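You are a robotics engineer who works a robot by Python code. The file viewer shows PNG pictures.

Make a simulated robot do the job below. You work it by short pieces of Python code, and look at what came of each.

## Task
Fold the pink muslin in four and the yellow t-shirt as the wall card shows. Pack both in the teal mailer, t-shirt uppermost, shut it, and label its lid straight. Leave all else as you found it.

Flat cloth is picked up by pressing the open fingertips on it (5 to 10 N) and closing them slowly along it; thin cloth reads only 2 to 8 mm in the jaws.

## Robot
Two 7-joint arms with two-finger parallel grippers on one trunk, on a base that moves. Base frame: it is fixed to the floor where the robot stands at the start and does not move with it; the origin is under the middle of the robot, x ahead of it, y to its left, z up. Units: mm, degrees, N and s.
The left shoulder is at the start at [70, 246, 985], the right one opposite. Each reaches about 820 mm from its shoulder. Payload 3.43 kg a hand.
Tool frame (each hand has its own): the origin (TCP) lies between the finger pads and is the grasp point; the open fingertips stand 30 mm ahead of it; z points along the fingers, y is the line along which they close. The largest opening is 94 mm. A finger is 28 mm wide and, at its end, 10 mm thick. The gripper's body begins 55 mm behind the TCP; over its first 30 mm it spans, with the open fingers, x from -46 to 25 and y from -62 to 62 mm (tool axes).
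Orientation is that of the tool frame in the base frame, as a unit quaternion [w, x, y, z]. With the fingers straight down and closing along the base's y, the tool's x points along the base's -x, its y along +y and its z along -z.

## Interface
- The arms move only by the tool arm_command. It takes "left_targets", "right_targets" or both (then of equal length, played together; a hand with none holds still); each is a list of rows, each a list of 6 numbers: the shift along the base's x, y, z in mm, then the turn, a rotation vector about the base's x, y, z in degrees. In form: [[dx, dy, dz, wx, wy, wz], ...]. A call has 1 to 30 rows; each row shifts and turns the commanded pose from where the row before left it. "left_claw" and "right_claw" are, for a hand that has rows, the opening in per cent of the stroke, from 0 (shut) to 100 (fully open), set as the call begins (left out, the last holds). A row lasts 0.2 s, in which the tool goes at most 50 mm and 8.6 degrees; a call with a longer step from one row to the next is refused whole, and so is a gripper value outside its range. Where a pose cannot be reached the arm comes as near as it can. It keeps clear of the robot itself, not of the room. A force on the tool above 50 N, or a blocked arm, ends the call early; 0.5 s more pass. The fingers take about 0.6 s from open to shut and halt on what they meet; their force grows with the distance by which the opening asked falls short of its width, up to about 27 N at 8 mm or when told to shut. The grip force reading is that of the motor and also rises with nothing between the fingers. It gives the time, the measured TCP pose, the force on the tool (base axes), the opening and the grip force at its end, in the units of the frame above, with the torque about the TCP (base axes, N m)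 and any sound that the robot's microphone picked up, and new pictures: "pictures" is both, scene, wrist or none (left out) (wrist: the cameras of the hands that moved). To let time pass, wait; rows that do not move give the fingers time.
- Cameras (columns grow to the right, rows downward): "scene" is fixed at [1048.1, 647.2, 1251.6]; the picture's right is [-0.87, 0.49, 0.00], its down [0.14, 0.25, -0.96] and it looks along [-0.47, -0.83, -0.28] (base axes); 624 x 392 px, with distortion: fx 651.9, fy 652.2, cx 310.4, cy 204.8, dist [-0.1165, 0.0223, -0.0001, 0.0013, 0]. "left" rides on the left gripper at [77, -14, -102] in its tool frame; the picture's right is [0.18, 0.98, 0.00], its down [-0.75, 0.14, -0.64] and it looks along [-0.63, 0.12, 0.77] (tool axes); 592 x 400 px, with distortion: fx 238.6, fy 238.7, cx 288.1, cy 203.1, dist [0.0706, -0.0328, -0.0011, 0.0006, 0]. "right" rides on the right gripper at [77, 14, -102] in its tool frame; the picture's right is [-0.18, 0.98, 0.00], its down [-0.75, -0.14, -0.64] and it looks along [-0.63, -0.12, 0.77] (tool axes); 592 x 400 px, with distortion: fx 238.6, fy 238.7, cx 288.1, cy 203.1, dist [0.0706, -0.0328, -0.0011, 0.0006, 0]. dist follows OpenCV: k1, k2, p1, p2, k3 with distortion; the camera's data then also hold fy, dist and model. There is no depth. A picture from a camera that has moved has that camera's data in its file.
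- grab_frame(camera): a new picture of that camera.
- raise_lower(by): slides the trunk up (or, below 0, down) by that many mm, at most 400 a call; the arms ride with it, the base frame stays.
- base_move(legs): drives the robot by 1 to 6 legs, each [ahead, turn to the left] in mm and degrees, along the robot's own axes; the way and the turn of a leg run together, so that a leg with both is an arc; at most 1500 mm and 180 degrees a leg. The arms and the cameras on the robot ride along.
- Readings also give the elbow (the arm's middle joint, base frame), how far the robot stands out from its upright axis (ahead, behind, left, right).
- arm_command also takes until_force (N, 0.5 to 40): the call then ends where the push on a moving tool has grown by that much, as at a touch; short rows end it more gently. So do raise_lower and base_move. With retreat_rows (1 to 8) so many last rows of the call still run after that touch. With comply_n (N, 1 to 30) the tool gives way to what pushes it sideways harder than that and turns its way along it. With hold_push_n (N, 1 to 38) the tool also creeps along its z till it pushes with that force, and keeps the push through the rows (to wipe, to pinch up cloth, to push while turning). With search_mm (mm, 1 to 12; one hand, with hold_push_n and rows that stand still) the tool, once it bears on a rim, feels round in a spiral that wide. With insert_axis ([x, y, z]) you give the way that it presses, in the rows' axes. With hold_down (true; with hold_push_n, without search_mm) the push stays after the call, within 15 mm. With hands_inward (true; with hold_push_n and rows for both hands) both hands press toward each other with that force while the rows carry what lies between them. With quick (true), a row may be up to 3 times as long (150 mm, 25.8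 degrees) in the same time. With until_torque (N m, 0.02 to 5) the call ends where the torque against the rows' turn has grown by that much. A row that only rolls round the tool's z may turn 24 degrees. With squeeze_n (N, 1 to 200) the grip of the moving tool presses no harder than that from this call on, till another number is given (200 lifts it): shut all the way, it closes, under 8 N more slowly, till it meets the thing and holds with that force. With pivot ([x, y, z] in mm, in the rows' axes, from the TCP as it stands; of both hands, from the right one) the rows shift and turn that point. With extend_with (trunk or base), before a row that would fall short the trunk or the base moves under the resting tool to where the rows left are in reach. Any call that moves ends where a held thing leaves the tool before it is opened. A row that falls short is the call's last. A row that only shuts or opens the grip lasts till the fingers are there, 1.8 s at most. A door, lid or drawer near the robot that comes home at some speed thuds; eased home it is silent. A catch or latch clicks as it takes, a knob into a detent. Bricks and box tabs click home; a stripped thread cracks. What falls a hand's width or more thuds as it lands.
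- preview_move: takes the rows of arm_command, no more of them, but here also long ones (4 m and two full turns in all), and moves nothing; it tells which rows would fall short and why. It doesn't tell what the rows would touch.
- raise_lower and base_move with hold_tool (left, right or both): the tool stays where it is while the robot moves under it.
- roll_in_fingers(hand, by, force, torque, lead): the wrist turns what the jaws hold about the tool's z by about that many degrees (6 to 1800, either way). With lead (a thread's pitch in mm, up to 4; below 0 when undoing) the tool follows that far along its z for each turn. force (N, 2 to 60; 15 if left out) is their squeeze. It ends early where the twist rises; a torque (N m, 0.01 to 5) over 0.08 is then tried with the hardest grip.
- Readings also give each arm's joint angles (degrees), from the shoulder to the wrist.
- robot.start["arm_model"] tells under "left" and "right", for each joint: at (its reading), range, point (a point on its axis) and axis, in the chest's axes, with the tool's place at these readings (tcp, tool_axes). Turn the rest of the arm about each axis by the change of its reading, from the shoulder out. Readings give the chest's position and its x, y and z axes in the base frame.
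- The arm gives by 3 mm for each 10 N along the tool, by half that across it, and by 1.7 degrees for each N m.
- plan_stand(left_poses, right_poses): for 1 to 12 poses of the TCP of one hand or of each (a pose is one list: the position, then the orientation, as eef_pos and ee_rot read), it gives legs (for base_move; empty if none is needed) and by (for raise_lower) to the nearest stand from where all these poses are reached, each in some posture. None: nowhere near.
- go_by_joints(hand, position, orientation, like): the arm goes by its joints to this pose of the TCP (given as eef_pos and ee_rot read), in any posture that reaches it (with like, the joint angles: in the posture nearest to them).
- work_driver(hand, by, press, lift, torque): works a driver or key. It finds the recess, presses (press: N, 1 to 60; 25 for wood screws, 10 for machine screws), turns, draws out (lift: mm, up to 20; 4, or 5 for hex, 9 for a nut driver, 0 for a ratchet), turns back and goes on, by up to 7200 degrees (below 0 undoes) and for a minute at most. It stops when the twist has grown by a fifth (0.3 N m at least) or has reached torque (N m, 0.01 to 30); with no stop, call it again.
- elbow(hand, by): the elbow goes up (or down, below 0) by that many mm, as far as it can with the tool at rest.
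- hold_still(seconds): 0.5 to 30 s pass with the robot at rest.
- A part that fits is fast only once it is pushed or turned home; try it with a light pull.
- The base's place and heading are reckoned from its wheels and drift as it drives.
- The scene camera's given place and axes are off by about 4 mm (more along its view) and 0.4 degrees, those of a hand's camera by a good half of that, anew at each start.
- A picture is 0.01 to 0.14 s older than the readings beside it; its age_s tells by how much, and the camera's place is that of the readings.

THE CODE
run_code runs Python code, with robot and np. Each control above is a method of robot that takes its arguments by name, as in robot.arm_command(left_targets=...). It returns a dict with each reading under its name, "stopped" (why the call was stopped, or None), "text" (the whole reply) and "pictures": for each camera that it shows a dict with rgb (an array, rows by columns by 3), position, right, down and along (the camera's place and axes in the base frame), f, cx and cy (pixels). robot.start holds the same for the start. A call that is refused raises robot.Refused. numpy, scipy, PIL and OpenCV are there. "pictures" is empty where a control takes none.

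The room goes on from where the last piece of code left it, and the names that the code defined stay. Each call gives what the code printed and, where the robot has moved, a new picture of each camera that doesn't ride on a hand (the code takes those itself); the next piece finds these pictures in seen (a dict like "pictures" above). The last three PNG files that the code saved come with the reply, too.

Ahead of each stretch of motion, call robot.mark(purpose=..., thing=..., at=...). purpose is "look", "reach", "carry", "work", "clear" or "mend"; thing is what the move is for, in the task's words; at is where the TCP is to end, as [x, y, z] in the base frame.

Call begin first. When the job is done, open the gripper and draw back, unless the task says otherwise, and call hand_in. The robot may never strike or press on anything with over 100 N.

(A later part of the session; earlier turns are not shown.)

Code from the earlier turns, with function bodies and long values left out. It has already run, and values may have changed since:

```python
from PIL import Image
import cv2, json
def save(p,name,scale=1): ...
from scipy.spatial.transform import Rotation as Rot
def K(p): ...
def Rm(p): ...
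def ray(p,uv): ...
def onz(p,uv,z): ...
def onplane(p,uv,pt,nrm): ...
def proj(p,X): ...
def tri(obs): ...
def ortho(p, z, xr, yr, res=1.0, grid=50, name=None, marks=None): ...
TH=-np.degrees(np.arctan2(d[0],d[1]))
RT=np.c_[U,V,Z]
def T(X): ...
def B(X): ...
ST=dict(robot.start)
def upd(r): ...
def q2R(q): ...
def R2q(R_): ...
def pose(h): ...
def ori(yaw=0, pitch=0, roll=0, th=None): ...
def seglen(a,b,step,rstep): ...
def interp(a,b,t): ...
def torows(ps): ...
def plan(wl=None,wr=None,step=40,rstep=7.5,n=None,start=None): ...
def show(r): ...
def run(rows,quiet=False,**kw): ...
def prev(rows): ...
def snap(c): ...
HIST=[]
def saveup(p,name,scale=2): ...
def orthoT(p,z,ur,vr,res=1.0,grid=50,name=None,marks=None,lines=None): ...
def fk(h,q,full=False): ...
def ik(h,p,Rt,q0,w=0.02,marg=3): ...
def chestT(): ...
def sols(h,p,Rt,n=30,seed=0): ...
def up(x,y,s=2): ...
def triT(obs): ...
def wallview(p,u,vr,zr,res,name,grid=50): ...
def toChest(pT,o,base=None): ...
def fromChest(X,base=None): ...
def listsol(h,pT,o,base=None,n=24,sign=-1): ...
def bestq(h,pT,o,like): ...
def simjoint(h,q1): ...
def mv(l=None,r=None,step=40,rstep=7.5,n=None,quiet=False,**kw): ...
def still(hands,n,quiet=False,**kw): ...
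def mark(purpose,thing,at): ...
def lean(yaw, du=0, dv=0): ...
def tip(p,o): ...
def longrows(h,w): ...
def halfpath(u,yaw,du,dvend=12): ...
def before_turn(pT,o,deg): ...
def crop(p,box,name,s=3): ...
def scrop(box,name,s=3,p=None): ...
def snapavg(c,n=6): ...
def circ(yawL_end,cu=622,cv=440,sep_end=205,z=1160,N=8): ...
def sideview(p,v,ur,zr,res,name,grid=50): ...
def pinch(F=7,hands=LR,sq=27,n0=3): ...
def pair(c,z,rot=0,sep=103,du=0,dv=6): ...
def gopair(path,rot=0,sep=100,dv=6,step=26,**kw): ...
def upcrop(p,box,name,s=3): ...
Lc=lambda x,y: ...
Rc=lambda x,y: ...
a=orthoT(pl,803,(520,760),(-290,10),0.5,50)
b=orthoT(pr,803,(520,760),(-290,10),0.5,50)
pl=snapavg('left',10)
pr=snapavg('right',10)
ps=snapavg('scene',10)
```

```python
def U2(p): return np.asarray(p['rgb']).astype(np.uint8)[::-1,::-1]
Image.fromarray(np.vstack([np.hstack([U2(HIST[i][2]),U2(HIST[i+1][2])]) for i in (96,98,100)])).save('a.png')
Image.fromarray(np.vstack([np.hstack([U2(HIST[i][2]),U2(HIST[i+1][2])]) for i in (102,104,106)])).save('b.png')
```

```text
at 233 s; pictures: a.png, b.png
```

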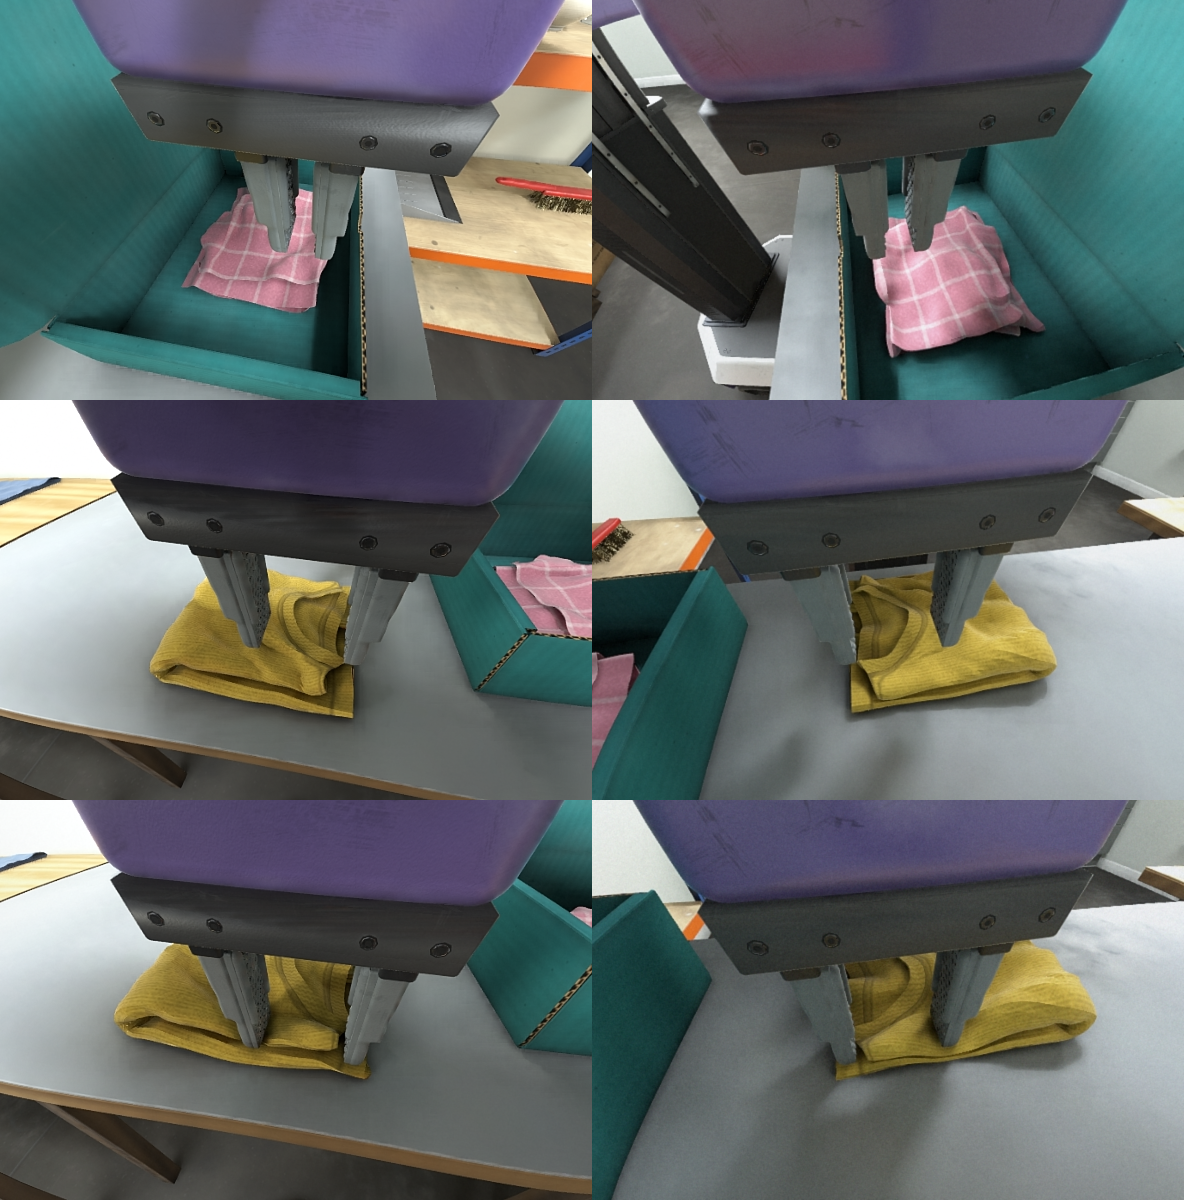

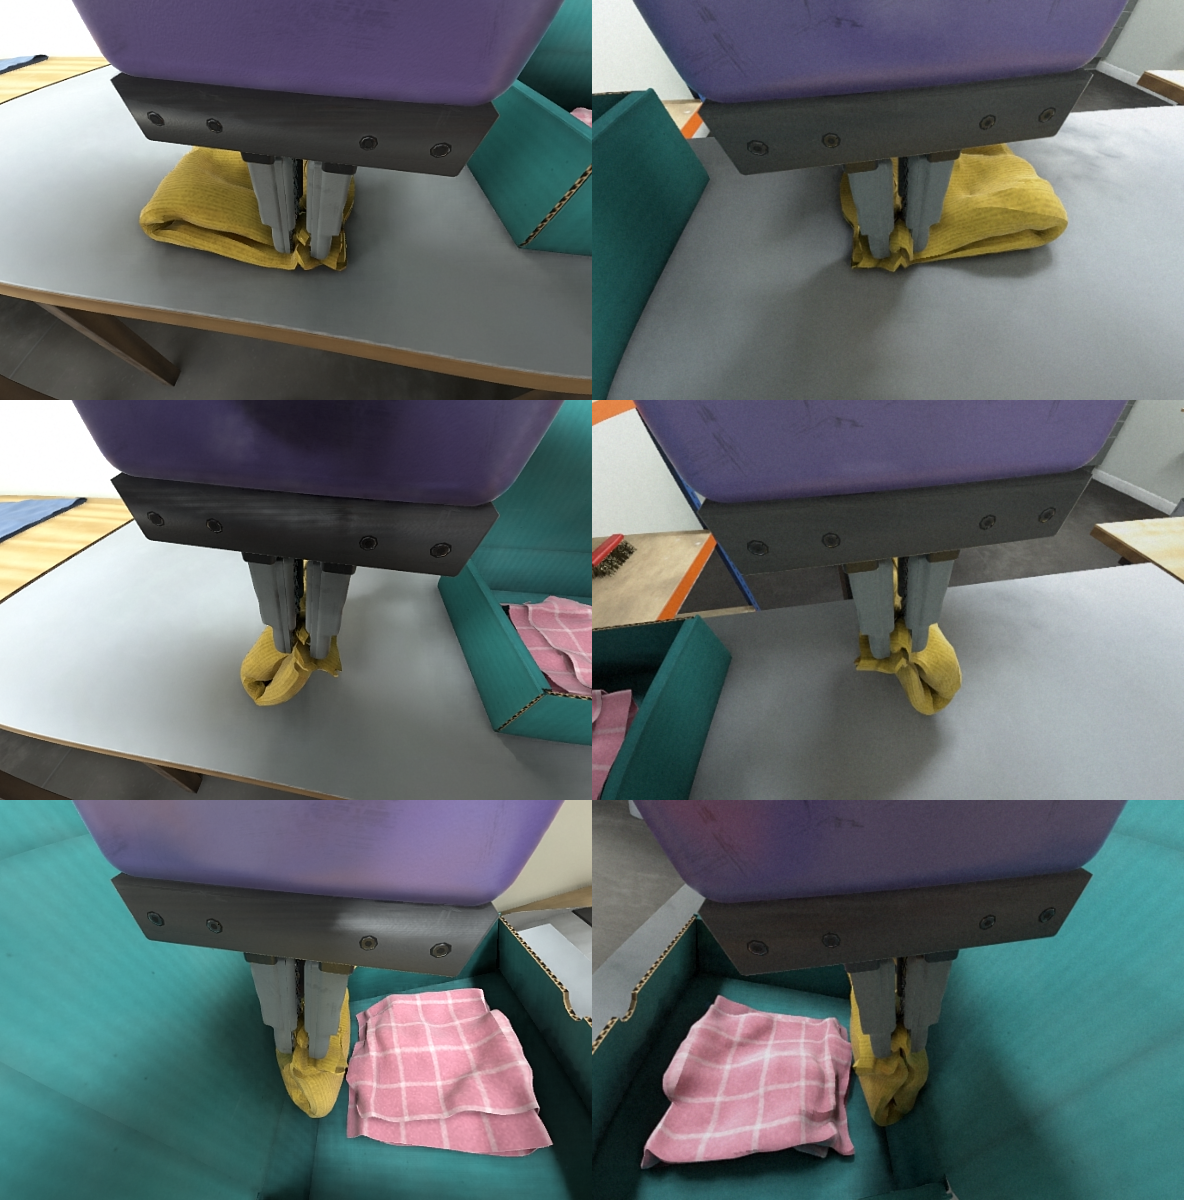

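```python
pts=B(np.array([[740,43,900],[740,-318,900],[740,-22,1102],[740,-252,1102],[740,-136,850]],float))
for i,(c,t,p) in enumerate(HIST):
    if c=='scene': continue
    d=(pts-p['position'])@np.array(p['along'])
    if (d<50).any(): continue
    uv=proj(p,pts); ins=(uv[:,0]>0)&(uv[:,0]<592)&(uv[:,1]>0)&(uv[:,1]<400)
    if ins.sum()>=3: print(i,c,t,T(p['position']).round(),ins.astype(int))
```

```text
1 right 4.7 [ 518.  -70. 1302.] [1 1 1 0 1]
3 right 9.2 [ 513. -192. 1303.] [1 1 1 1 1]
24 left 55.2 [458. 407. 904.] [1 1 0 0 1]
35 right 73.4 [426. 124. 917.] [1 1 0 0 1]
37 right 75.9 [425.  89. 911.] [1 1 0 0 1]
47 left 99.7 [ 576.  650. 1262.] [1 1 1 0 1]
53 left 102.2 [ 583.  672. 1262.] [1 1 1 0 1]
57 right 110.7 [ 442.  454. 1261.] [1 0 1 0 1]
73 left 151.8 [510. 626. 910.] [1 1 0 0 1]
77 left 158.3 [ 685.  652. 1003.] [1 1 0 0 1]
83 left 169.9 [ 514.  525. 1119.] [1 1 0 0 1]
86 left 180.9 [ 582.  230. 1119.] [1 1 0 0 1]
at 233 s; pictures: none, as the robot has not moved
```

```python
a=wallview(HIST[3][2],740,(-360,90),(800,1140),0.75,'x.png'); b=wallview(HIST[35][2],740,(-360,90),(800,1140),0.75,'x.png')
c=wallview(HIST[86][2],740,(-360,90),(800,1140),0.75,'x.png'); d=wallview(HIST[1][2],740,(-360,90),(800,1140),0.75,'x.png')
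Image.fromarray(np.vstack([np.hstack([a,b]),np.hstack([c,d])])).save('a.png')
saveup(HIST[3][2],'b.png')
scrop((170,85,370,335),'s.png',4,ps)
```

```text
at 233 s; pictures: a.png, b.png, s.png
```

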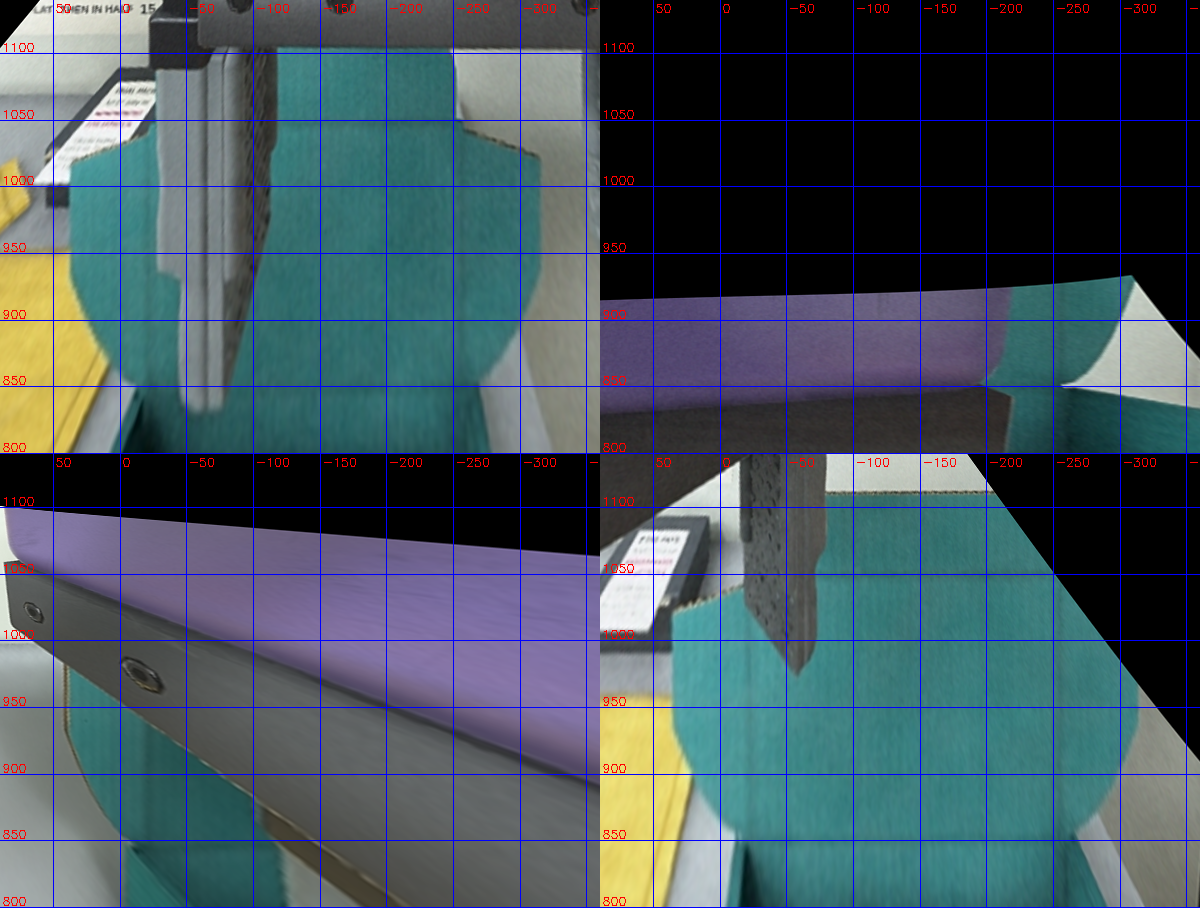

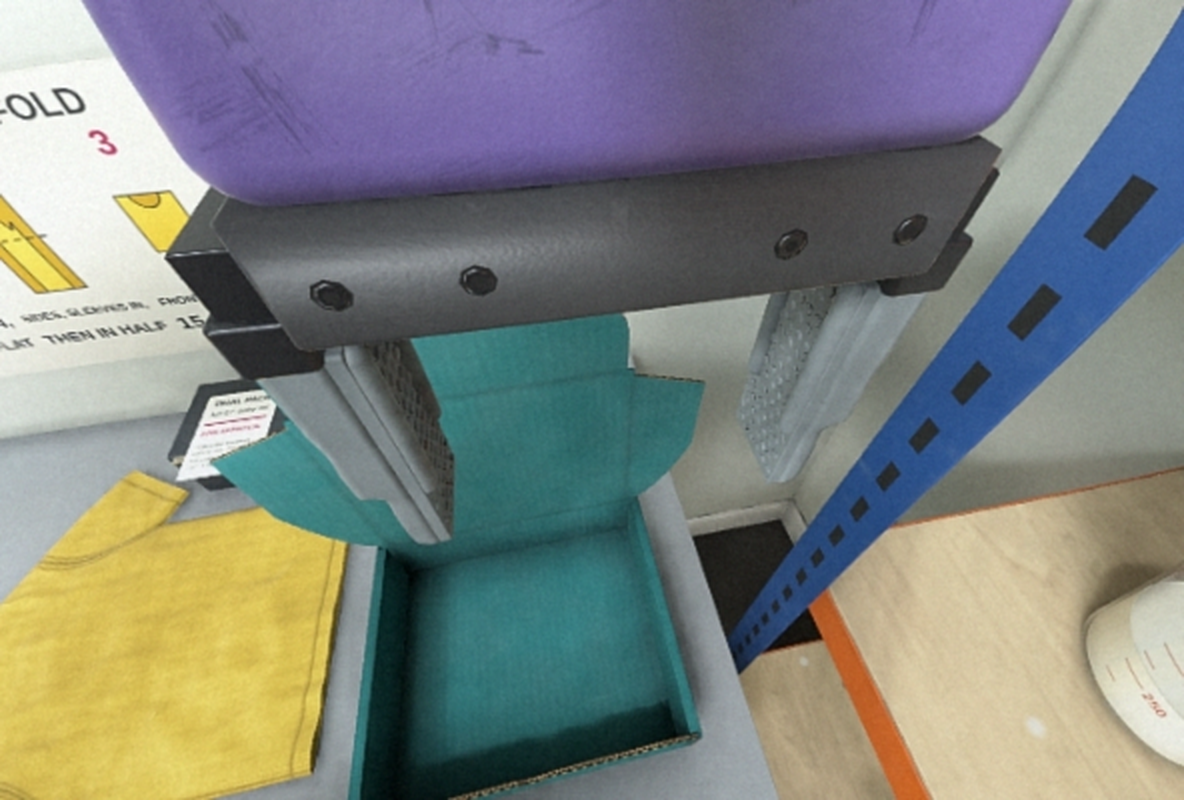

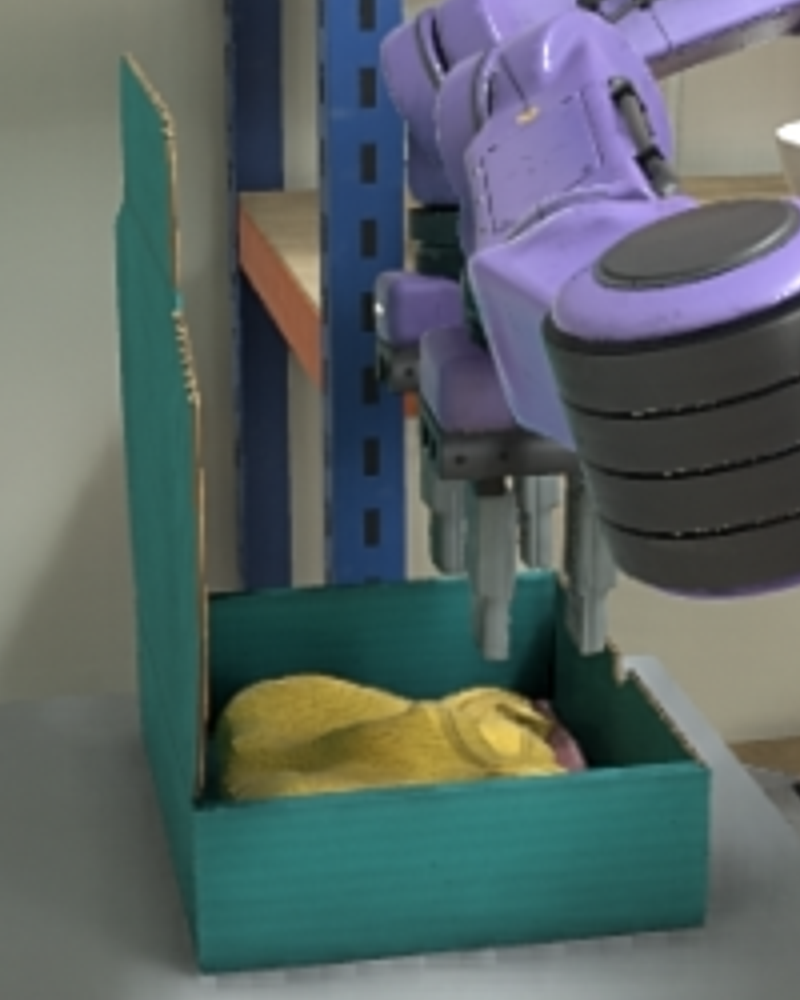

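```python
a=orthoT(pl,848,(520,770),(-60,30),0.25,10); b=orthoT(pr,848,(520,770),(-300,-210),0.25,10)
a=orthoT(pl,848,(520,770),(-70,30),0.25,20); b=orthoT(pr,848,(520,770),(-300,-200),0.25,20)
Image.fromarray(np.hstack([a,b])).save('a.png')
a=wallview(pl,739,(-80,60),(800,960),0.25,'x.png',0); b=wallview(pr,739,(-335,-195),(800,960),0.25,'x.png',0)
im=np.hstack([a,b]).astype(float); im=np.clip((im-im.mean())*2+128,0,255).astype(np.uint8)
im=np.ascontiguousarray(im)
for k,v0 in enumerate((60,-195)):
    for v in range(-330,70,10):
        c=int((v0-v)/0.25)
        if 0<=c<560: cv2.line(im,(k*560+c,0),(k*560+c,12),(255,0,0),1); cv2.putText(im,str(v),(k*560+c-10,26),0,0.35,(255,255,0),1)
Image.fromarray(im).save('b.png')
```

```text
at 233 s; pictures: a.png, x.png, b.png
```

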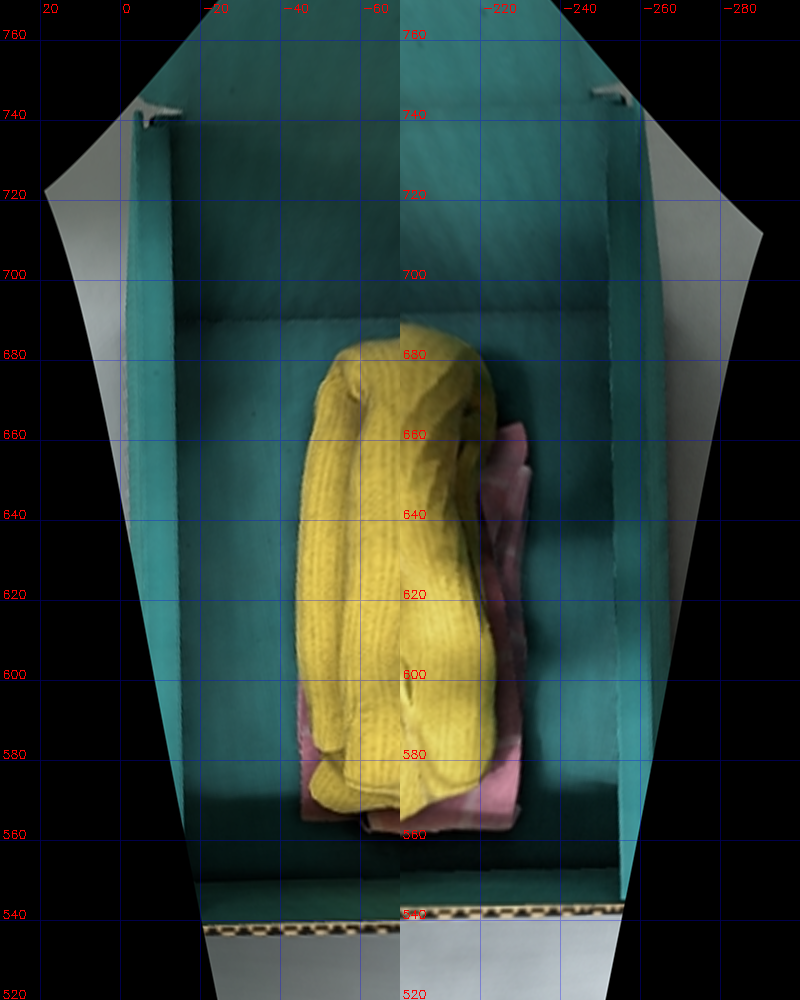

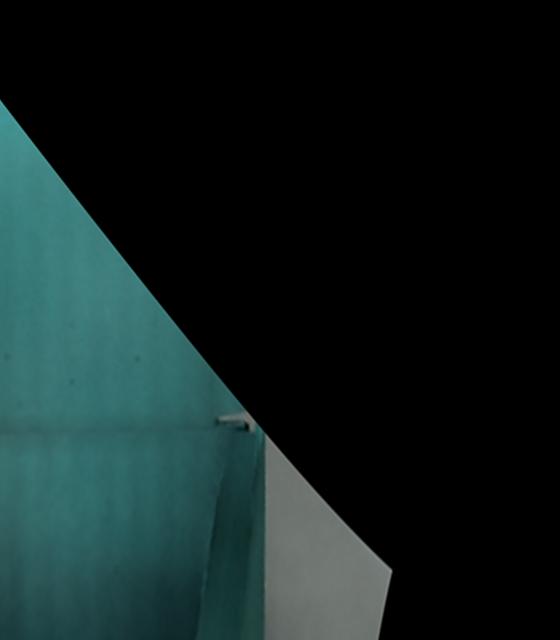

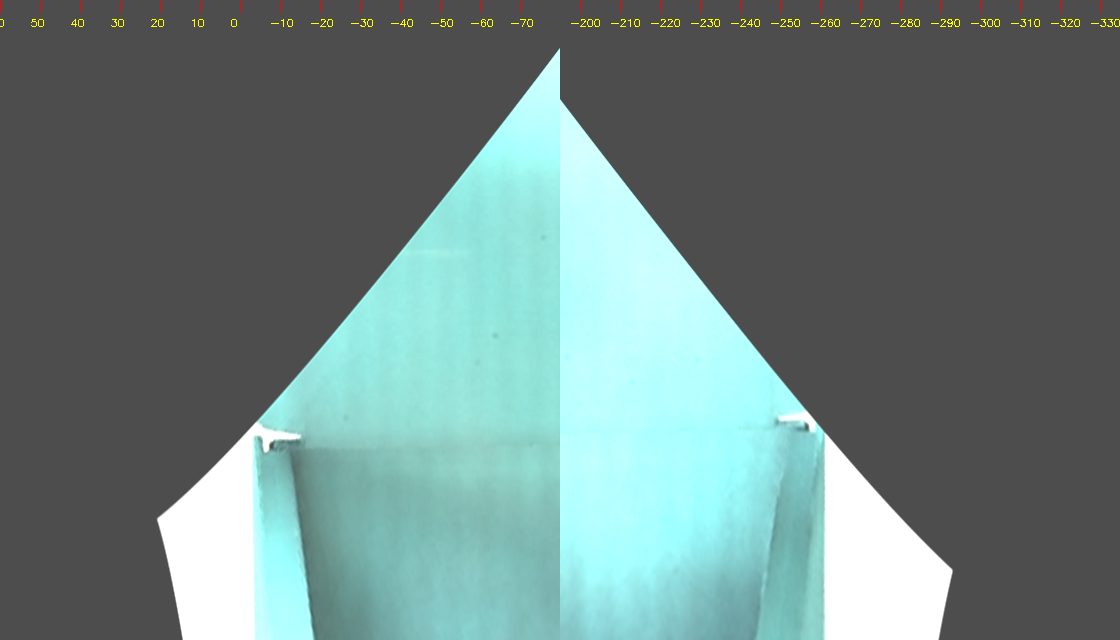

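```python
BX=dict(H=np.array([742.5,-132.,850.]),g=1.2)
def lidframe(th):
    Rz=Rot.from_euler('z',BX['g'],degrees=True); t=np.radians(th)
    return Rz.apply([-np.sin(t),0,np.cos(t)]),Rz.apply([0,1,0]),Rz.apply([-np.cos(t),0,-np.sin(t)])
def Rtab(x,z):
    x=np.array(x,float); z=np.array(z,float); z/=np.linalg.norm(z); x=x-z*(x@z); x/=np.linalg.norm(x)
    return Rot.from_matrix(RT@np.c_[x,np.cross(z,x),z])
print(np.allclose(Rtab([-1,0,0],[0,0,-1]).as_matrix(),ori(0).as_matrix(),atol=1e-3))
def wingpose(sg,th,ph,s=154,w=40,cam=-1,ln=0,hw=117):
    es,ev,en=lidframe(th); p=np.radians(ph); ew=sg*np.cos(p)*ev+np.sin(p)*en
    P=BX['H']+s*es+sg*hw*ev+w*ew; l=np.radians(ln)
    z=-es*np.cos(l)-ew*np.sin(l)
    return tip(P,Rtab(cam*ew,z))
def track(h,poses,q0,base=None,pr=True):
    q=np.array(q0,float); out=[]
    for pT,o in poses:
        p,Rt=toChest(pT,o,base); q,e,er=ik(h,p,Rt,q); pts=fk(h,q,True)[2]; out.append(q.copy())
        if pr: print('  ',np.round(pT),q.round().astype(int),'e%.0f/%.0f'%(e,er),'elb',fromChest(pts[3],base).round(),'wr',fromChest(pts[5],base).round())
    return out
for h,sg in(('left',1),('right',-1)):
    for cam,ln in((-1,0),(1,15)):
        print(h,'cam',cam); listsol(h,*wingpose(sg,0,0,cam=cam,ln=ln),n=14,sign=0)
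```

```text
True
left cam -1
left [ 739.21204008   24.96556731 1034.        ] 9
   [ 73   0 126  73 -11 161 -86] [ 630.9  310.  1083.7]
   [  87    6  107   73  -50 -132 -142] [ 646.6  337.1 1143.7]
   [104   8  83  73  69 109 -46] [ 640.4  345.8 1218.7]
   [106   8  81  73  73 107 -45] [ 638.2  345.2 1226.7]
   [ 107    7   79   73  -38 -106 -158] [ 637.   344.5 1230.7]
   [ 115    5   68   73  -31  -96 -166] [ 623.1  337.5 1265.7]
   [ 116    5   66   73  -29  -95 -167] [ 619.4  335.3 1270.7]
   [120   3  61  73 100  91 -45] [ 612.   329.8 1284.7]
   [136 -11  37  73   2 -78 169] [ 553.2  281.  1335.7]
left cam 1
left [ 739.04943116   32.72843576 1032.97777479] 8
   [ 80  16 113  86  42 116 133] [ 650.7  389.6 1112.7]
   [116  17  68  86 -39 -76   7] [ 629.5  395.6 1267.7]
   [121  15  62  86 107  72 143] [ 619.7  388.6 1286.7]
   [122  14  60  86 -32 -70   1] [ 615.9  385.4 1293.7]
   [123  13  60  86 -31 -70   1] [ 615.6  384.5 1294.7]
   [129   9  51  86 -22 -64  -7] [ 597.4  368.2 1320.7]
   [133   6  46  86 -16 -61 -12] [ 585.7  357.6 1332.7]
   [139  -1  37  86   0 -57 -24] [ 557.4  329.3 1355.7]
right cam -1
right [ 745.78795992 -288.96556731 1034.        ] 11
   [  73  -20 -131   71 -128  157  150] [ 533.2  -65.6 1090.6]
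   [  72   40  133   71    2  151 -147] [ 434.2 -298.1 1099.6]
   [ 105   47   78   71   63  113 -119] [ 411.7 -315.4 1203.6]
   [ 112   46   66   71   73  107 -117] [ 410.9 -310.1 1225.6]
   [124  40  46  71 -30 -96 123] [ 412.1 -291.9 1265.6]
   [ 126   38   40   71   98   93 -116] [ 413.9 -284.1 1276.6]
   [ -53  143 -141   71  -26  -93  120] [ 414.2 -283.1 1277.6]
   [ 122  -20  -49   71 -156   91 -166] [ 507.9  -59.7 1284.6]
   [ 124  -18  -44   71 -159   89 -164] [ 503.1  -66.8 1293.6]
   [ 125  -18  -44   71 -160   89 -163] [ 502.9  -67.7 1294.6]
   [ 125  -17  -42   71 -161   88 -162] [ 501.3  -70.4 1297.6]
right cam 1
right [ 745.95056884 -296.72843576 1032.97777479] 11
   [ 93  47  97  61  60 123  49] [ 416.3 -317.5 1165.6]
   [  97  -18  -89   61 -138  137  -18] [ 538.1  -84.2 1186.6]
   [100  48  84  61  72 116  51] [ 413.4 -316.8 1187.6]
   [ 105   47   76   61  -28 -113  -54] [ 412.9 -314.6 1200.6]
   [ 111  -15  -63   61 -149  117   -4] [ 525.1  -95.6 1243.6]
   [ 119   42   48   61  -14 -101  -65] [ 415.6 -298.9 1245.6]
   [ -61  139 -132   61  103  101   52] [ 415.8 -297.9 1246.6]
   [ 119   41   47   61  -14 -101  -66] [ 415.8 -297.9 1246.6]
   [ 120   41   46   61  -13 -100  -66] [ 416.  -296.9 1249.6]
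   [126  34  29  61 121  95  49] [ 424.  -276.2 1275.6]
   [126  35  30  61  -2 -95 -74] [ 424.  -276.2 1275.6]
at 233 s; pictures: none, as the robot has not moved
```

```python
seq=[(0,0),(0,35),(5,70),(10,100),(25,100),(40,100),(55,100),(68,100)]
for h,sg,cam,ln,q0 in(('left',1,-1,0,[87,6,107,73,-50,-132,-142]),('left',1,1,15,[100,17,88,86,-55,-90,20]),('right',-1,-1,0,[105,47,78,71,-45,-110,140])):
    print(h,cam); track(h,[wingpose(sg,t,p,cam=cam,ln=ln) for t,p in seq],q0)
```

```text
left -1
   [ 739.   25. 1034.] [  87    6  107   73  -50 -132 -142] e0/0 elb [ 646.  338. 1144.] wr [ 739.   25. 1224.]
   [ 716.   17. 1034.] [  92    7   99   77  -47 -124 -108] e0/0 elb [ 647.  341. 1168.] wr [ 716.   17. 1224.]
   [ 686.   -2. 1030.] [  99    5   91   82  -49 -114  -71] e0/0 elb [ 641.  331. 1197.] wr [ 670.   -3. 1219.]
   [ 669.  -23. 1024.] [ 104    1   85   83  -51 -107  -41] e0/0 elb [ 631.  312. 1221.] wr [ 636.  -24. 1211.]
   [ 627.  -24. 1000.] [ 108   -3   79   95  -63 -104  -25] e0/0 elb [ 620.  295. 1238.] wr [ 546.  -26. 1172.]
   [592. -25. 966.] [ 112  -13   72  101  -71 -106   -7] e0/0 elb [ 594.  253. 1248.] wr [ 470.  -28. 1111.]
   [567. -26. 923.] [  97  -20   68  100  -77 -132   15] e0/0 elb [ 589.  219. 1174.] wr [ 411.  -29. 1032.]
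   [555. -26. 882.] [  76  -20   63   94  -83 -161   32] e7/1 elb [ 580.  222. 1077.] wr [387. -24. 955.]
left 1
   [ 739.   33. 1033.] [100  20  88  86 -51 -93  18] e0/0 elb [ 650.  405. 1199.] wr [ 738.   82. 1216.]
   [ 712.   24. 1033.] [109  17  80  94 -56 -86  60] e0/0 elb [ 640.  396. 1239.] wr [ 683.   63. 1216.]
   [ 679.    0. 1028.] [120   5  70  96 -57 -84 105] e0/0 elb [ 611.  341. 1290.] wr [ 617.   16. 1207.]
   [ 662.  -25. 1022.] [128  -9  64  88 -49 -85 138] e0/0 elb [ 571.  278. 1314.] wr [ 583.  -35. 1194.]
   [620. -26. 996.] [135 -19  62  97 -58 -83 156] e0/0 elb [ 527.  240. 1330.] wr [ 499.  -37. 1142.]
   [587. -27. 960.] [126 -20  64 100 -70 -97 169] e28/7 elb [ 549.  229. 1295.] wr [ 465.  -30. 1099.]
   [563. -27. 916.] [  32  -13   92   93 -151 -161  163] e0/0 elb [484. 276. 918.] wr [386. -39. 982.]
   [553. -27. 875.] [  32  -13   83   83 -161 -157  169] e1/1 elb [480. 276. 916.] wr [366. -39. 901.]
right -1
   [ 746. -289. 1034.] [ 105   47   78   71  -43 -114  136] e0/0 elb [ 412. -315. 1203.] wr [ 746. -289. 1224.]
   [ 723. -282. 1034.] [ 116   50   64   79  -39 -106  169] e0/0 elb [ 389. -322. 1230.] wr [ 723. -282. 1224.]
   [ 692. -264. 1030.] [150  22   5  94  -8 -63 169] e0/0 elb [ 379. -219. 1372.] wr [ 675. -264. 1219.]
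   [ 674. -244. 1024.] [155   0 -11 105  26 -49 169] e0/0 elb [ 394. -119. 1401.] wr [ 641. -244. 1211.]
   [ 631. -244. 1000.] [165  13 -12 124  18 -19 152] e0/0 elb [ 332. -171. 1415.] wr [ 551. -246. 1172.]
   [ 596. -245.  966.] [167  29 -18 137 -31  13 169] e7/1 elb [ 296. -243. 1388.] wr [ 478. -244. 1105.]
   [ 572. -246.  923.] [165  46 -31 141 -52  39 154] e1/0 elb [ 271. -310. 1328.] wr [ 417. -250. 1032.]
   [ 559. -246.  882.] [160  66 -37 136 -74  55 143] e0/0 elb [ 243. -357. 1239.] wr [ 383. -250.  954.]
at 233 s; pictures: none, as the robot has not moved
```

```python
def bearing(p,uv):
    a=T(np.array(p['position'])); b=T(onz(p,uv,a[2]-200)); d=(b-a)[:2]; return a[:2],d/np.linalg.norm(d)
obs={}
p3=HIST[3][2]
obs['p3 left']=bearing(p3,up(900,380)); obs['p3 left2']=bearing(p3,up(1100,120)); obs['p3 right']=bearing(p3,up(1000,390)); obs['p3 right2']=bearing(p3,up(1170,200))
obs['s left']=bearing(ps,(250,200)); obs['s right']=bearing(ps,(271,200))
for k,(a,d) in obs.items(): print(k,a.round(),np.degrees(np.arctan2(d[1],d[0])).round(1))
def cross2(o1,o2):
    (a,d),(b,e)=o1,o2; t=np.linalg.solve(np.c_[d,-e],b-a); return (a+t[0]*d).round()
for a in('p3 left','p3 left2','p3 right','p3 right2'):
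    for b in('s left','s right'): print(a,b,cross2(obs[a],obs[b]))
ims=[]
for i in (1,3):
    ims.append(orthoT(HIST[i][2],935,(300,1000),(-650,-200),1.0,50))
ims.append(orthoT(pl,935,(300,1000),(-650,-200),1.0,50))
Image.fromarray(np.hstack(ims)).save('a.png')
```

```text
p3 left [ 513. -192.] -53.5
p3 left2 [ 513. -192.] -54.4
p3 right [ 513. -192.] -62.2
p3 right2 [ 513. -192.] -61.7
s left [828. 912.] -98.0
s right [828. 912.] -99.9
p3 left s left [ 649. -375.]
p3 left s right [ 613. -327.]
p3 left2 s left [ 648. -380.]
p3 left2 s right [ 612. -330.]
p3 right s left [ 640. -434.]
p3 right s right [ 606. -368.]
p3 right2 s left [ 641. -430.]
p3 right2 s right [ 606. -365.]
at 233 s; pictures: a.png
```

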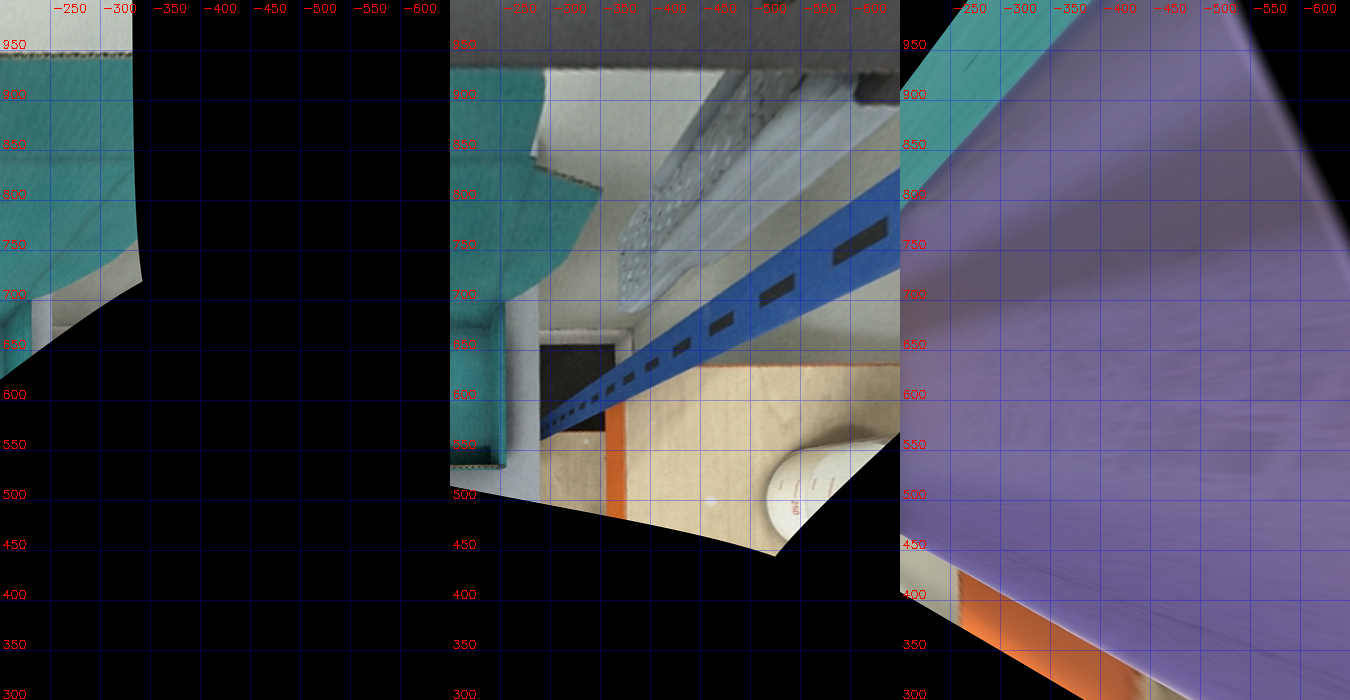

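```python
H0=np.array([742.5,-132.,850.])
def wp(sg,th,ph,dv=0,du=0,**kw):
    BX['H']=H0+[du,dv,0]; r=wingpose(sg,th,ph,**kw); BX['H']=H0.copy(); return r
POST=np.array([[605,-370],[648,-370],[648,-412],[605,-412]])
def postclear(pT,o):
    M=RT.T@o.as_matrix(); g=np.array([[x,y,z] for x in(-46,30,70,112) for y in np.linspace(-35,35,5) for z in(-95,-140)]+[[x,y,z] for x in(-46,25) for y in(-65,65) for z in(-55,-100)])
    P=g@M.T+pT; dx=np.maximum(np.maximum(605-P[:,0],P[:,0]-648),0); dy=np.maximum(P[:,1]+370,0)
    return np.hypot(dx,dy).min()
seq=[(0,0,0),(0,12,22),(0,25,42),(0,45,42),(0,70,42),(3,98,42),(15,98,42),(30,98,42),(40,98,42),(48,98,42)]
kw=dict(s=148,w=46,cam=1,ln=6)
for h,sg,q0 in(('left',1,[90,10,100,80,-55,-110,25]),('left',1,[75,10,120,80,-65,-130,35]),('right',-1,[105,47,76,61,-28,-113,-54])):
    print(h); P=[wp(sg,t,p,d,**kw) for t,p,d in seq]; track(h,P,q0)
print([round(postclear(*p)) for p in P])
```

```text
left
   [ 739.   34. 1028.] [  92   14   98   80  -51 -113   29] e0/0 elb [ 652.  374. 1166.] wr [ 738.   54. 1217.]
   [ 729.   55. 1028.] [  94   19   96   88  -51 -111   42] e0/0 elb [ 652.  399. 1174.] wr [ 724.   74. 1217.]
   [ 718.   71. 1028.] [  97   22   93   94  -51 -108   56] e0/0 elb [ 651.  418. 1185.] wr [ 710.   89. 1217.]
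   [ 705.   61. 1028.] [ 101   20   88   95  -51 -105   77] e0/0 elb [ 648.  408. 1204.] wr [ 690.   75. 1217.]
   [ 694.   43. 1028.] [ 106   15   83   93  -48 -102  103] e0/0 elb [ 642.  383. 1230.] wr [ 675.   49. 1217.]
   [ 682.   19. 1025.] [113   8  76  90 -46 -98 131] e0/0 elb [ 628.  348. 1258.] wr [ 653.   16. 1213.]
   [ 647.   18. 1009.] [117   5  73 101 -57 -94 144] e0/0 elb [ 617.  335. 1276.] wr [ 579.   14. 1187.]
   [609.  17. 980.] [122  -5  68 109 -68 -95 164] e0/0 elb [ 592.  292. 1294.] wr [ 498.   12. 1133.]
   [589.  17. 955.] [138 -20  60 111 -67 -81 169] e6/2 elb [ 517.  237. 1336.] wr [ 460.   12. 1094.]
   [576.  17. 933.] [134 -20  60 110 -70 -86 169] e32/8 elb [ 529.  234. 1323.] wr [ 459.   10. 1083.]
left
   [ 739.   34. 1028.] [  78   10  116   80  -57 -134   39] e0/0 elb [ 646.  356. 1103.] wr [ 739.   54. 1217.]
   [ 729.   55. 1028.] [  79   15  114   88  -55 -131   52] e0/0 elb [ 650.  383. 1108.] wr [ 724.   74. 1217.]
   [ 718.   71. 1028.] [  81   19  111   94  -54 -128   66] e0/0 elb [ 651.  404. 1117.] wr [ 710.   89. 1217.]
   [ 705.   61. 1028.] [  85   18  106   95  -54 -125   88] e0/0 elb [ 653.  398. 1135.] wr [ 690.   75. 1217.]
   [ 694.   43. 1028.] [  91   15   99   93  -53 -121  113] e0/0 elb [ 652.  380. 1161.] wr [ 675.   49. 1217.]
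   [ 682.   19. 1025.] [  97    9   92   90  -53 -116  141] e0/0 elb [ 646.  351. 1190.] wr [ 653.   16. 1213.]
   [ 647.   18. 1009.] [ 100    8   87  101  -62 -115  153] e0/0 elb [ 644.  343. 1200.] wr [ 579.   14. 1187.]
   [609.  17. 980.] [ 108   -1   76  109  -71 -111  169] e0/0 elb [ 624.  306. 1236.] wr [ 498.   12. 1133.]
   [589.  17. 955.] [138 -20  60 111 -67 -81 169] e6/2 elb [ 517.  237. 1336.] wr [ 460.   12. 1094.]
   [576.  17. 933.] [134 -20  60 110 -70 -86 169] e32/8 elb [ 529.  234. 1323.] wr [ 459.   10. 1083.]
right
   [ 746. -298. 1028.] [ 106   47   74   66  -37 -110  -51] e0/0 elb [ 411. -315. 1205.] wr [ 746. -318. 1217.]
   [ 736. -275. 1028.] [ 109   50   72   75  -38 -106  -36] e0/0 elb [ 398. -322. 1211.] wr [ 732. -295. 1217.]
   [ 725. -252. 1028.] [ 112   52   69   82  -40 -102  -20] e0/0 elb [ 386. -327. 1218.] wr [ 717. -270. 1217.]
   [ 711. -242. 1028.] [116  54  65  89 -42 -99   2] e0/0 elb [ 370. -334. 1225.] wr [ 697. -257. 1217.]
   [ 699. -225. 1028.] [121  55  60  96 -45 -95  30] e0/0 elb [ 361. -334. 1237.] wr [ 681. -232. 1217.]
   [ 687. -201. 1025.] [127  55  55 105 -50 -89  62] e0/0 elb [ 352. -334. 1249.] wr [ 657. -199. 1213.]
   [ 652. -202. 1009.] [128  71  54 122 -69 -80  66] e0/0 elb [ 290. -361. 1212.] wr [ 584. -201. 1187.]
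   [ 614. -203.  980.] [125  90  51 138 -97 -69  68] e0/0 elb [ 210. -368. 1149.] wr [ 502. -202. 1134.]
   [ 593. -203.  955.] [ 127  101   40  141 -117  -57   63] e15/1 elb [ 167. -355. 1111.] wr [ 471. -214. 1085.]
   [ 580. -204.  933.] [ 129  113   29  141 -135  -44   56] e23/2 elb [ 128. -331. 1070.] wr [ 444. -221. 1035.]
[49, 30, 14, 12, 68, 108, 99, 97, 100, 107]
at 233 s; pictures: none, as the robot has not moved
```

```python
c0=T(np.array(ST['chest position'])); hd=ST['robot x, y, heading'][2]-TH; print(c0,hd)
D=75
seq=[(0,0,0),(0,8,D*.55),(0,22,D),(0,45,D),(0,70,D),(3,98,D),(15,98,D),(30,98,D),(40,98,D),(48,98,D)]
kw=dict(s=148,w=46,cam=1,ln=6)
for base in[(c0[0],c0[1],hd,1255),(c0[0]-45,c0[1]+10,hd,1240)]:
  print('BASE',base)
  for h,sg,q0,k in(('left',1,[80,10,100,80,-55,-110,25],kw),('left',1,[80,10,100,80,-55,-110,-150],dict(s=152,w=40,cam=-1,ln=0)),('right',-1,[95,47,76,61,-28,-113,-54],kw)):
    print(h); P=[wp(sg,t,p,d,**k) for t,p,d in seq]; track(h,[P[i] for i in(0,2,4,5,6,7,8,9)],q0,base)
print([round(postclear(*p)) for p in P])
```

```text
[ 237.9  176.6 1151.7] -13.063047094396559
BASE (np.float64(237.9), np.float64(176.6), np.float64(-13.063047094396559), 1255)
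left
   [ 739.   34. 1028.] [  79   14   98   81  -67 -106   24] e0/0 elb [ 647.  377. 1203.] wr [ 739.   54. 1217.]
   [ 721.  105. 1028.] [  80   29   95  100  -68 -104   49] e0/0 elb [ 645.  452. 1212.] wr [ 713.  123. 1217.]
   [ 694.   76. 1028.] [  88   22   86  100  -67 -101  104] e0/0 elb [ 652.  416. 1244.] wr [ 675.   82. 1217.]
   [ 682.   52. 1025.] [  93   15   81   97  -67 -100  136] e0/0 elb [ 652.  380. 1264.] wr [ 653.   49. 1213.]
   [ 647.   51. 1009.] [  95   11   75  107  -78 -101  152] e0/0 elb [ 650.  364. 1271.] wr [ 579.   47. 1187.]
   [609.  50. 980.] [128 -19  50 112 -79 -67 169] e0/0 elb [ 550.  237. 1405.] wr [ 498.   45. 1134.]
   [589.  50. 955.] [120 -20  50 108 -80 -79 169] e28/8 elb [ 566.  230. 1372.] wr [ 490.   30. 1114.]
   [576.  50. 933.] [110 -20  50 102 -85 -90 169] e50/14 elb [ 583.  226. 1326.] wr [ 486.   15. 1083.]
left
   [ 739.   25. 1032.] [  81    8   96   74  -63 -113 -153] e0/0 elb [ 645.  347. 1214.] wr [ 739.   25. 1222.]
   [ 724.   97. 1032.] [  84   23   92   93  -61 -109 -129] e0/0 elb [ 650.  424. 1226.] wr [ 724.   97. 1222.]
   [ 702.   73. 1032.] [  90   19   84   93  -58 -102  -81] e0/0 elb [ 653.  404. 1254.] wr [ 702.   73. 1222.]
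   [ 691.   53. 1030.] [ 94  15  80  93 -60 -97 -51] e0/0 elb [ 652.  384. 1272.] wr [ 681.   53. 1219.]
   [ 655.   53. 1016.] [ 97  13  75 105 -73 -95 -36] e0/0 elb [ 650.  374. 1281.] wr [ 606.   52. 1199.]
   [615.  52. 988.] [  98    5   67  112  -85 -100  -14] e0/0 elb [ 643.  332. 1286.] wr [ 520.   50. 1152.]
   [593.  51. 964.] [  98   -4   61  113  -89 -107    1] e0/0 elb [ 629.  289. 1282.] wr [ 471.   49. 1110.]
   [578.  51. 942.] [  97  -13   55  111  -90 -113   13] e0/0 elb [ 611.  251. 1273.] wr [ 437.   48. 1070.]
right
   [ 746. -298. 1028.] [ 94  48  76  68 -48 -97 -57] e0/0 elb [ 414. -320. 1264.] wr [ 746. -318. 1217.]
   [ 728. -220. 1028.] [ 99  51  71  86 -52 -89 -23] e0/0 elb [ 402. -326. 1278.] wr [ 720. -238. 1217.]
   [ 699. -192. 1028.] [106  54  64 100 -60 -83  32] e0/0 elb [ 384. -334. 1296.] wr [ 681. -199. 1217.]
   [ 687. -168. 1025.] [110  54  60 107 -67 -78  68] e0/0 elb [ 382. -334. 1306.] wr [ 657. -166. 1213.]
   [ 652. -169. 1009.] [108  67  58 123 -90 -69  74] e0/0 elb [ 325. -359. 1283.] wr [ 584. -168. 1187.]
   [ 614. -170.  980.] [ 100   80   54  136 -126  -57   84] e0/0 elb [ 260. -370. 1251.] wr [ 502. -169. 1134.]
   [ 593. -170.  955.] [  92   85   50  138 -157  -49   98] e0/0 elb [ 232. -369. 1238.] wr [ 457. -170. 1087.]
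   [ 580. -171.  933.] [  -3   81  144  136 -161  -50   90] e19/5 elb [ 206. -359. 1190.] wr [ 454. -168. 1069.]
BASE (np.float64(192.9), np.float64(186.6), np.float64(-13.063047094396559), 1240)
left
   [ 739.   34. 1028.] [  81    9   99   67  -65 -107   16] e0/0 elb [ 600.  359. 1199.] wr [ 739.   54. 1217.]
   [ 721.  105. 1028.] [  82   25   96   88  -65 -104   42] e0/0 elb [ 604.  441. 1207.] wr [ 713.  123. 1217.]
   [ 694.   76. 1028.] [  90   19   86   89  -64 -101   96] e0/0 elb [ 608.  411. 1238.] wr [ 675.   82. 1217.]
   [ 682.   52. 1025.] [ 94  12  81  87 -64 -99 128] e0/0 elb [ 605.  378. 1257.] wr [ 653.   49. 1213.]
   [ 647.   51. 1009.] [ 96  11  76  99 -77 -98 143] e0/0 elb [ 604.  373. 1264.] wr [ 579.   47. 1187.]
   [609.  50. 980.] [  97    4   67  107  -89 -104  164] e0/0 elb [ 597.  338. 1265.] wr [ 498.   45. 1134.]
   [589.  50. 955.] [  59    7   87  107 -110 -141  169] e0/0 elb [ 561.  362. 1090.] wr [ 452.   44. 1087.]
   [576.  50. 933.] [  50    6   85  105 -125 -145  169] e0/0 elb [ 532.  361. 1051.] wr [ 422.   44. 1045.]
left
   [ 739.   25. 1032.] [  83    2   98   59  -62 -114 -162] e0/0 elb [ 594.  328. 1210.] wr [ 739.   25. 1222.]
   [ 724.   97. 1032.] [  85   19   93   81  -59 -111 -136] e0/0 elb [ 607.  411. 1218.] wr [ 724.   97. 1222.]
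   [ 702.   73. 1032.] [  92   16   85   81  -55 -104  -88] e0/0 elb [ 607.  394. 1246.] wr [ 702.   73. 1222.]
   [ 691.   53. 1030.] [ 95  12  80  82 -56 -98 -59] e0/0 elb [ 605.  377. 1263.] wr [ 681.   53. 1219.]
   [ 655.   53. 1016.] [ 98  12  76  96 -70 -94 -44] e0/0 elb [ 604.  379. 1272.] wr [ 606.   52. 1199.]
   [615.  52. 988.] [ 99   7  68 106 -85 -97 -23] e0/0 elb [ 599.  352. 1276.] wr [ 520.   50. 1152.]
   [593.  51. 964.] [  99   -1   62  108  -91 -103   -9] e0/0 elb [ 590.  317. 1272.] wr [ 471.   49. 1110.]
   [578.  51. 942.] [  98   -8   57  107  -94 -109    3] e0/0 elb [ 578.  284. 1263.] wr [ 437.   48. 1070.]
right
   [ 746. -298. 1028.] [  94   36   76   47  -42 -101  -64] e0/0 elb [ 416. -270. 1250.] wr [ 746. -318. 1217.]
   [ 728. -220. 1028.] [100  42  70  71 -46 -91 -29] e0/0 elb [ 393. -290. 1270.] wr [ 720. -238. 1217.]
   [ 699. -192. 1028.] [109  45  60  87 -52 -81  25] e0/0 elb [ 371. -301. 1299.] wr [ 681. -199. 1217.]
   [ 687. -168. 1025.] [114  45  54  96 -59 -75  60] e0/0 elb [ 367. -299. 1316.] wr [ 657. -166. 1213.]
   [ 652. -169. 1009.] [115  58  52 113 -82 -64  68] e0/0 elb [ 314. -333. 1298.] wr [ 584. -168. 1187.]
   [ 614. -170.  980.] [ 108   72   51  128 -118  -54   82] e0/0 elb [ 252. -356. 1256.] wr [ 502. -170. 1134.]
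   [ 593. -170.  955.] [  99   79   50  132 -148  -48   95] e0/0 elb [ 221. -360. 1234.] wr [ 457. -170. 1087.]
   [ 580. -171.  933.] [   1   77  144  131 -161  -46   86] e5/2 elb [ 167. -345. 1157.] wr [ 434. -171. 1052.]
[49, 41, 43, 45, 101, 141, 132, 130, 132, 137]
at 233 s; pictures: none, as the robot has not moved
```

```python
def armpts(h,q,base=None):
    pos,Ro,pts,ax=fk(h,q,True); a6=ax[5]*np.sign(ax[5]@Ro[:,2])
    return dict(sh=fromChest(pts[1],base),elb=fromChest(pts[3],base),j5=fromChest(pts[4],base),wr=fromChest(pts[5],base),m80=fromChest(pts[5]+80*a6,base),m160=fromChest(pts[5]+160*a6,base),tcp=fromChest(pos,base))
im=cv2.resize(np.asarray(ps['rgb']).astype(np.uint8),None,fx=2,fy=2,interpolation=cv2.INTER_CUBIC)
for h,col in(('left',(255,0,0)),('right',(0,255,0))):
    A=armpts(h,ST[h+'_joint angles']); print(h,{k:v.round() for k,v in A.items()})
    for k,v in A.items():
        uv=proj(ps,B(v)[None])[0]*2+0.5; cv2.circle(im,tuple(uv.round().astype(int)),4,col,-1); cv2.putText(im,k,tuple((uv+[5,0]).round().astype(int)),0,0.5,col,1)
Image.fromarray(im).save('a.png')
```

```text
left {'sh': array([ 362.,  400., 1152.]), 'elb': array([ 612.,  271., 1077.]), 'j5': array([ 624.,  161., 1078.]), 'wr': array([ 590.,  -63., 1099.]), 'm80': array([ 640., -115., 1064.]), 'm160': array([ 690., -166., 1029.]), 'tcp': array([590., -82., 910.])}
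right {'sh': array([ 249.,  -79., 1152.]), 'elb': array([ 298., -366., 1158.]), 'j5': array([ 402., -334., 1138.]), 'wr': array([ 590., -212., 1098.]), 'm80': array([ 649., -243., 1055.]), 'm160': array([ 709., -274., 1011.]), 'tcp': array([ 590., -192.,  909.])}
at 233 s; pictures: a.png
```

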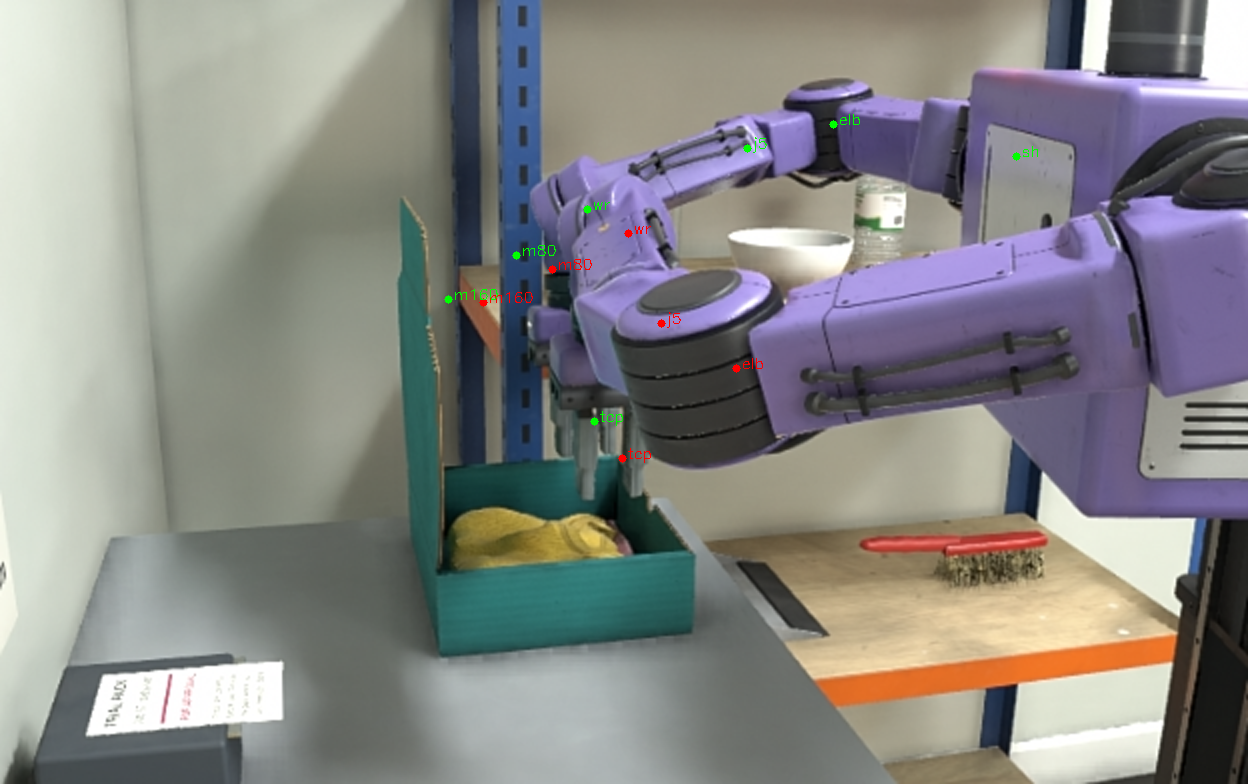

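```python
mark('work','teal mailer: slide it clear of the shelf post',(640,42,866))
oL=lean(-90,0,0); oR=lean(90,0,6)
wl=[tip((625,-52,872),lean(-90,0,-3)),tip((640,-38,838),oL),tip((640,-28,836),oL),tip((640,42,836),oL)]
wr=[tip((600,-190,915),oR),tip((615,-190,960),oR),tip((620,-190,975),oR),tip((650,-192,1060),oR)]
rows=plan([(B(p),o) for p,o in wl],[(B(p),o) for p,o in wr],step=22)
print(len(rows['left_targets'])); rr=prev(rows)
```

```text
10
every row is in reach
at 233 s; pictures: scene
```

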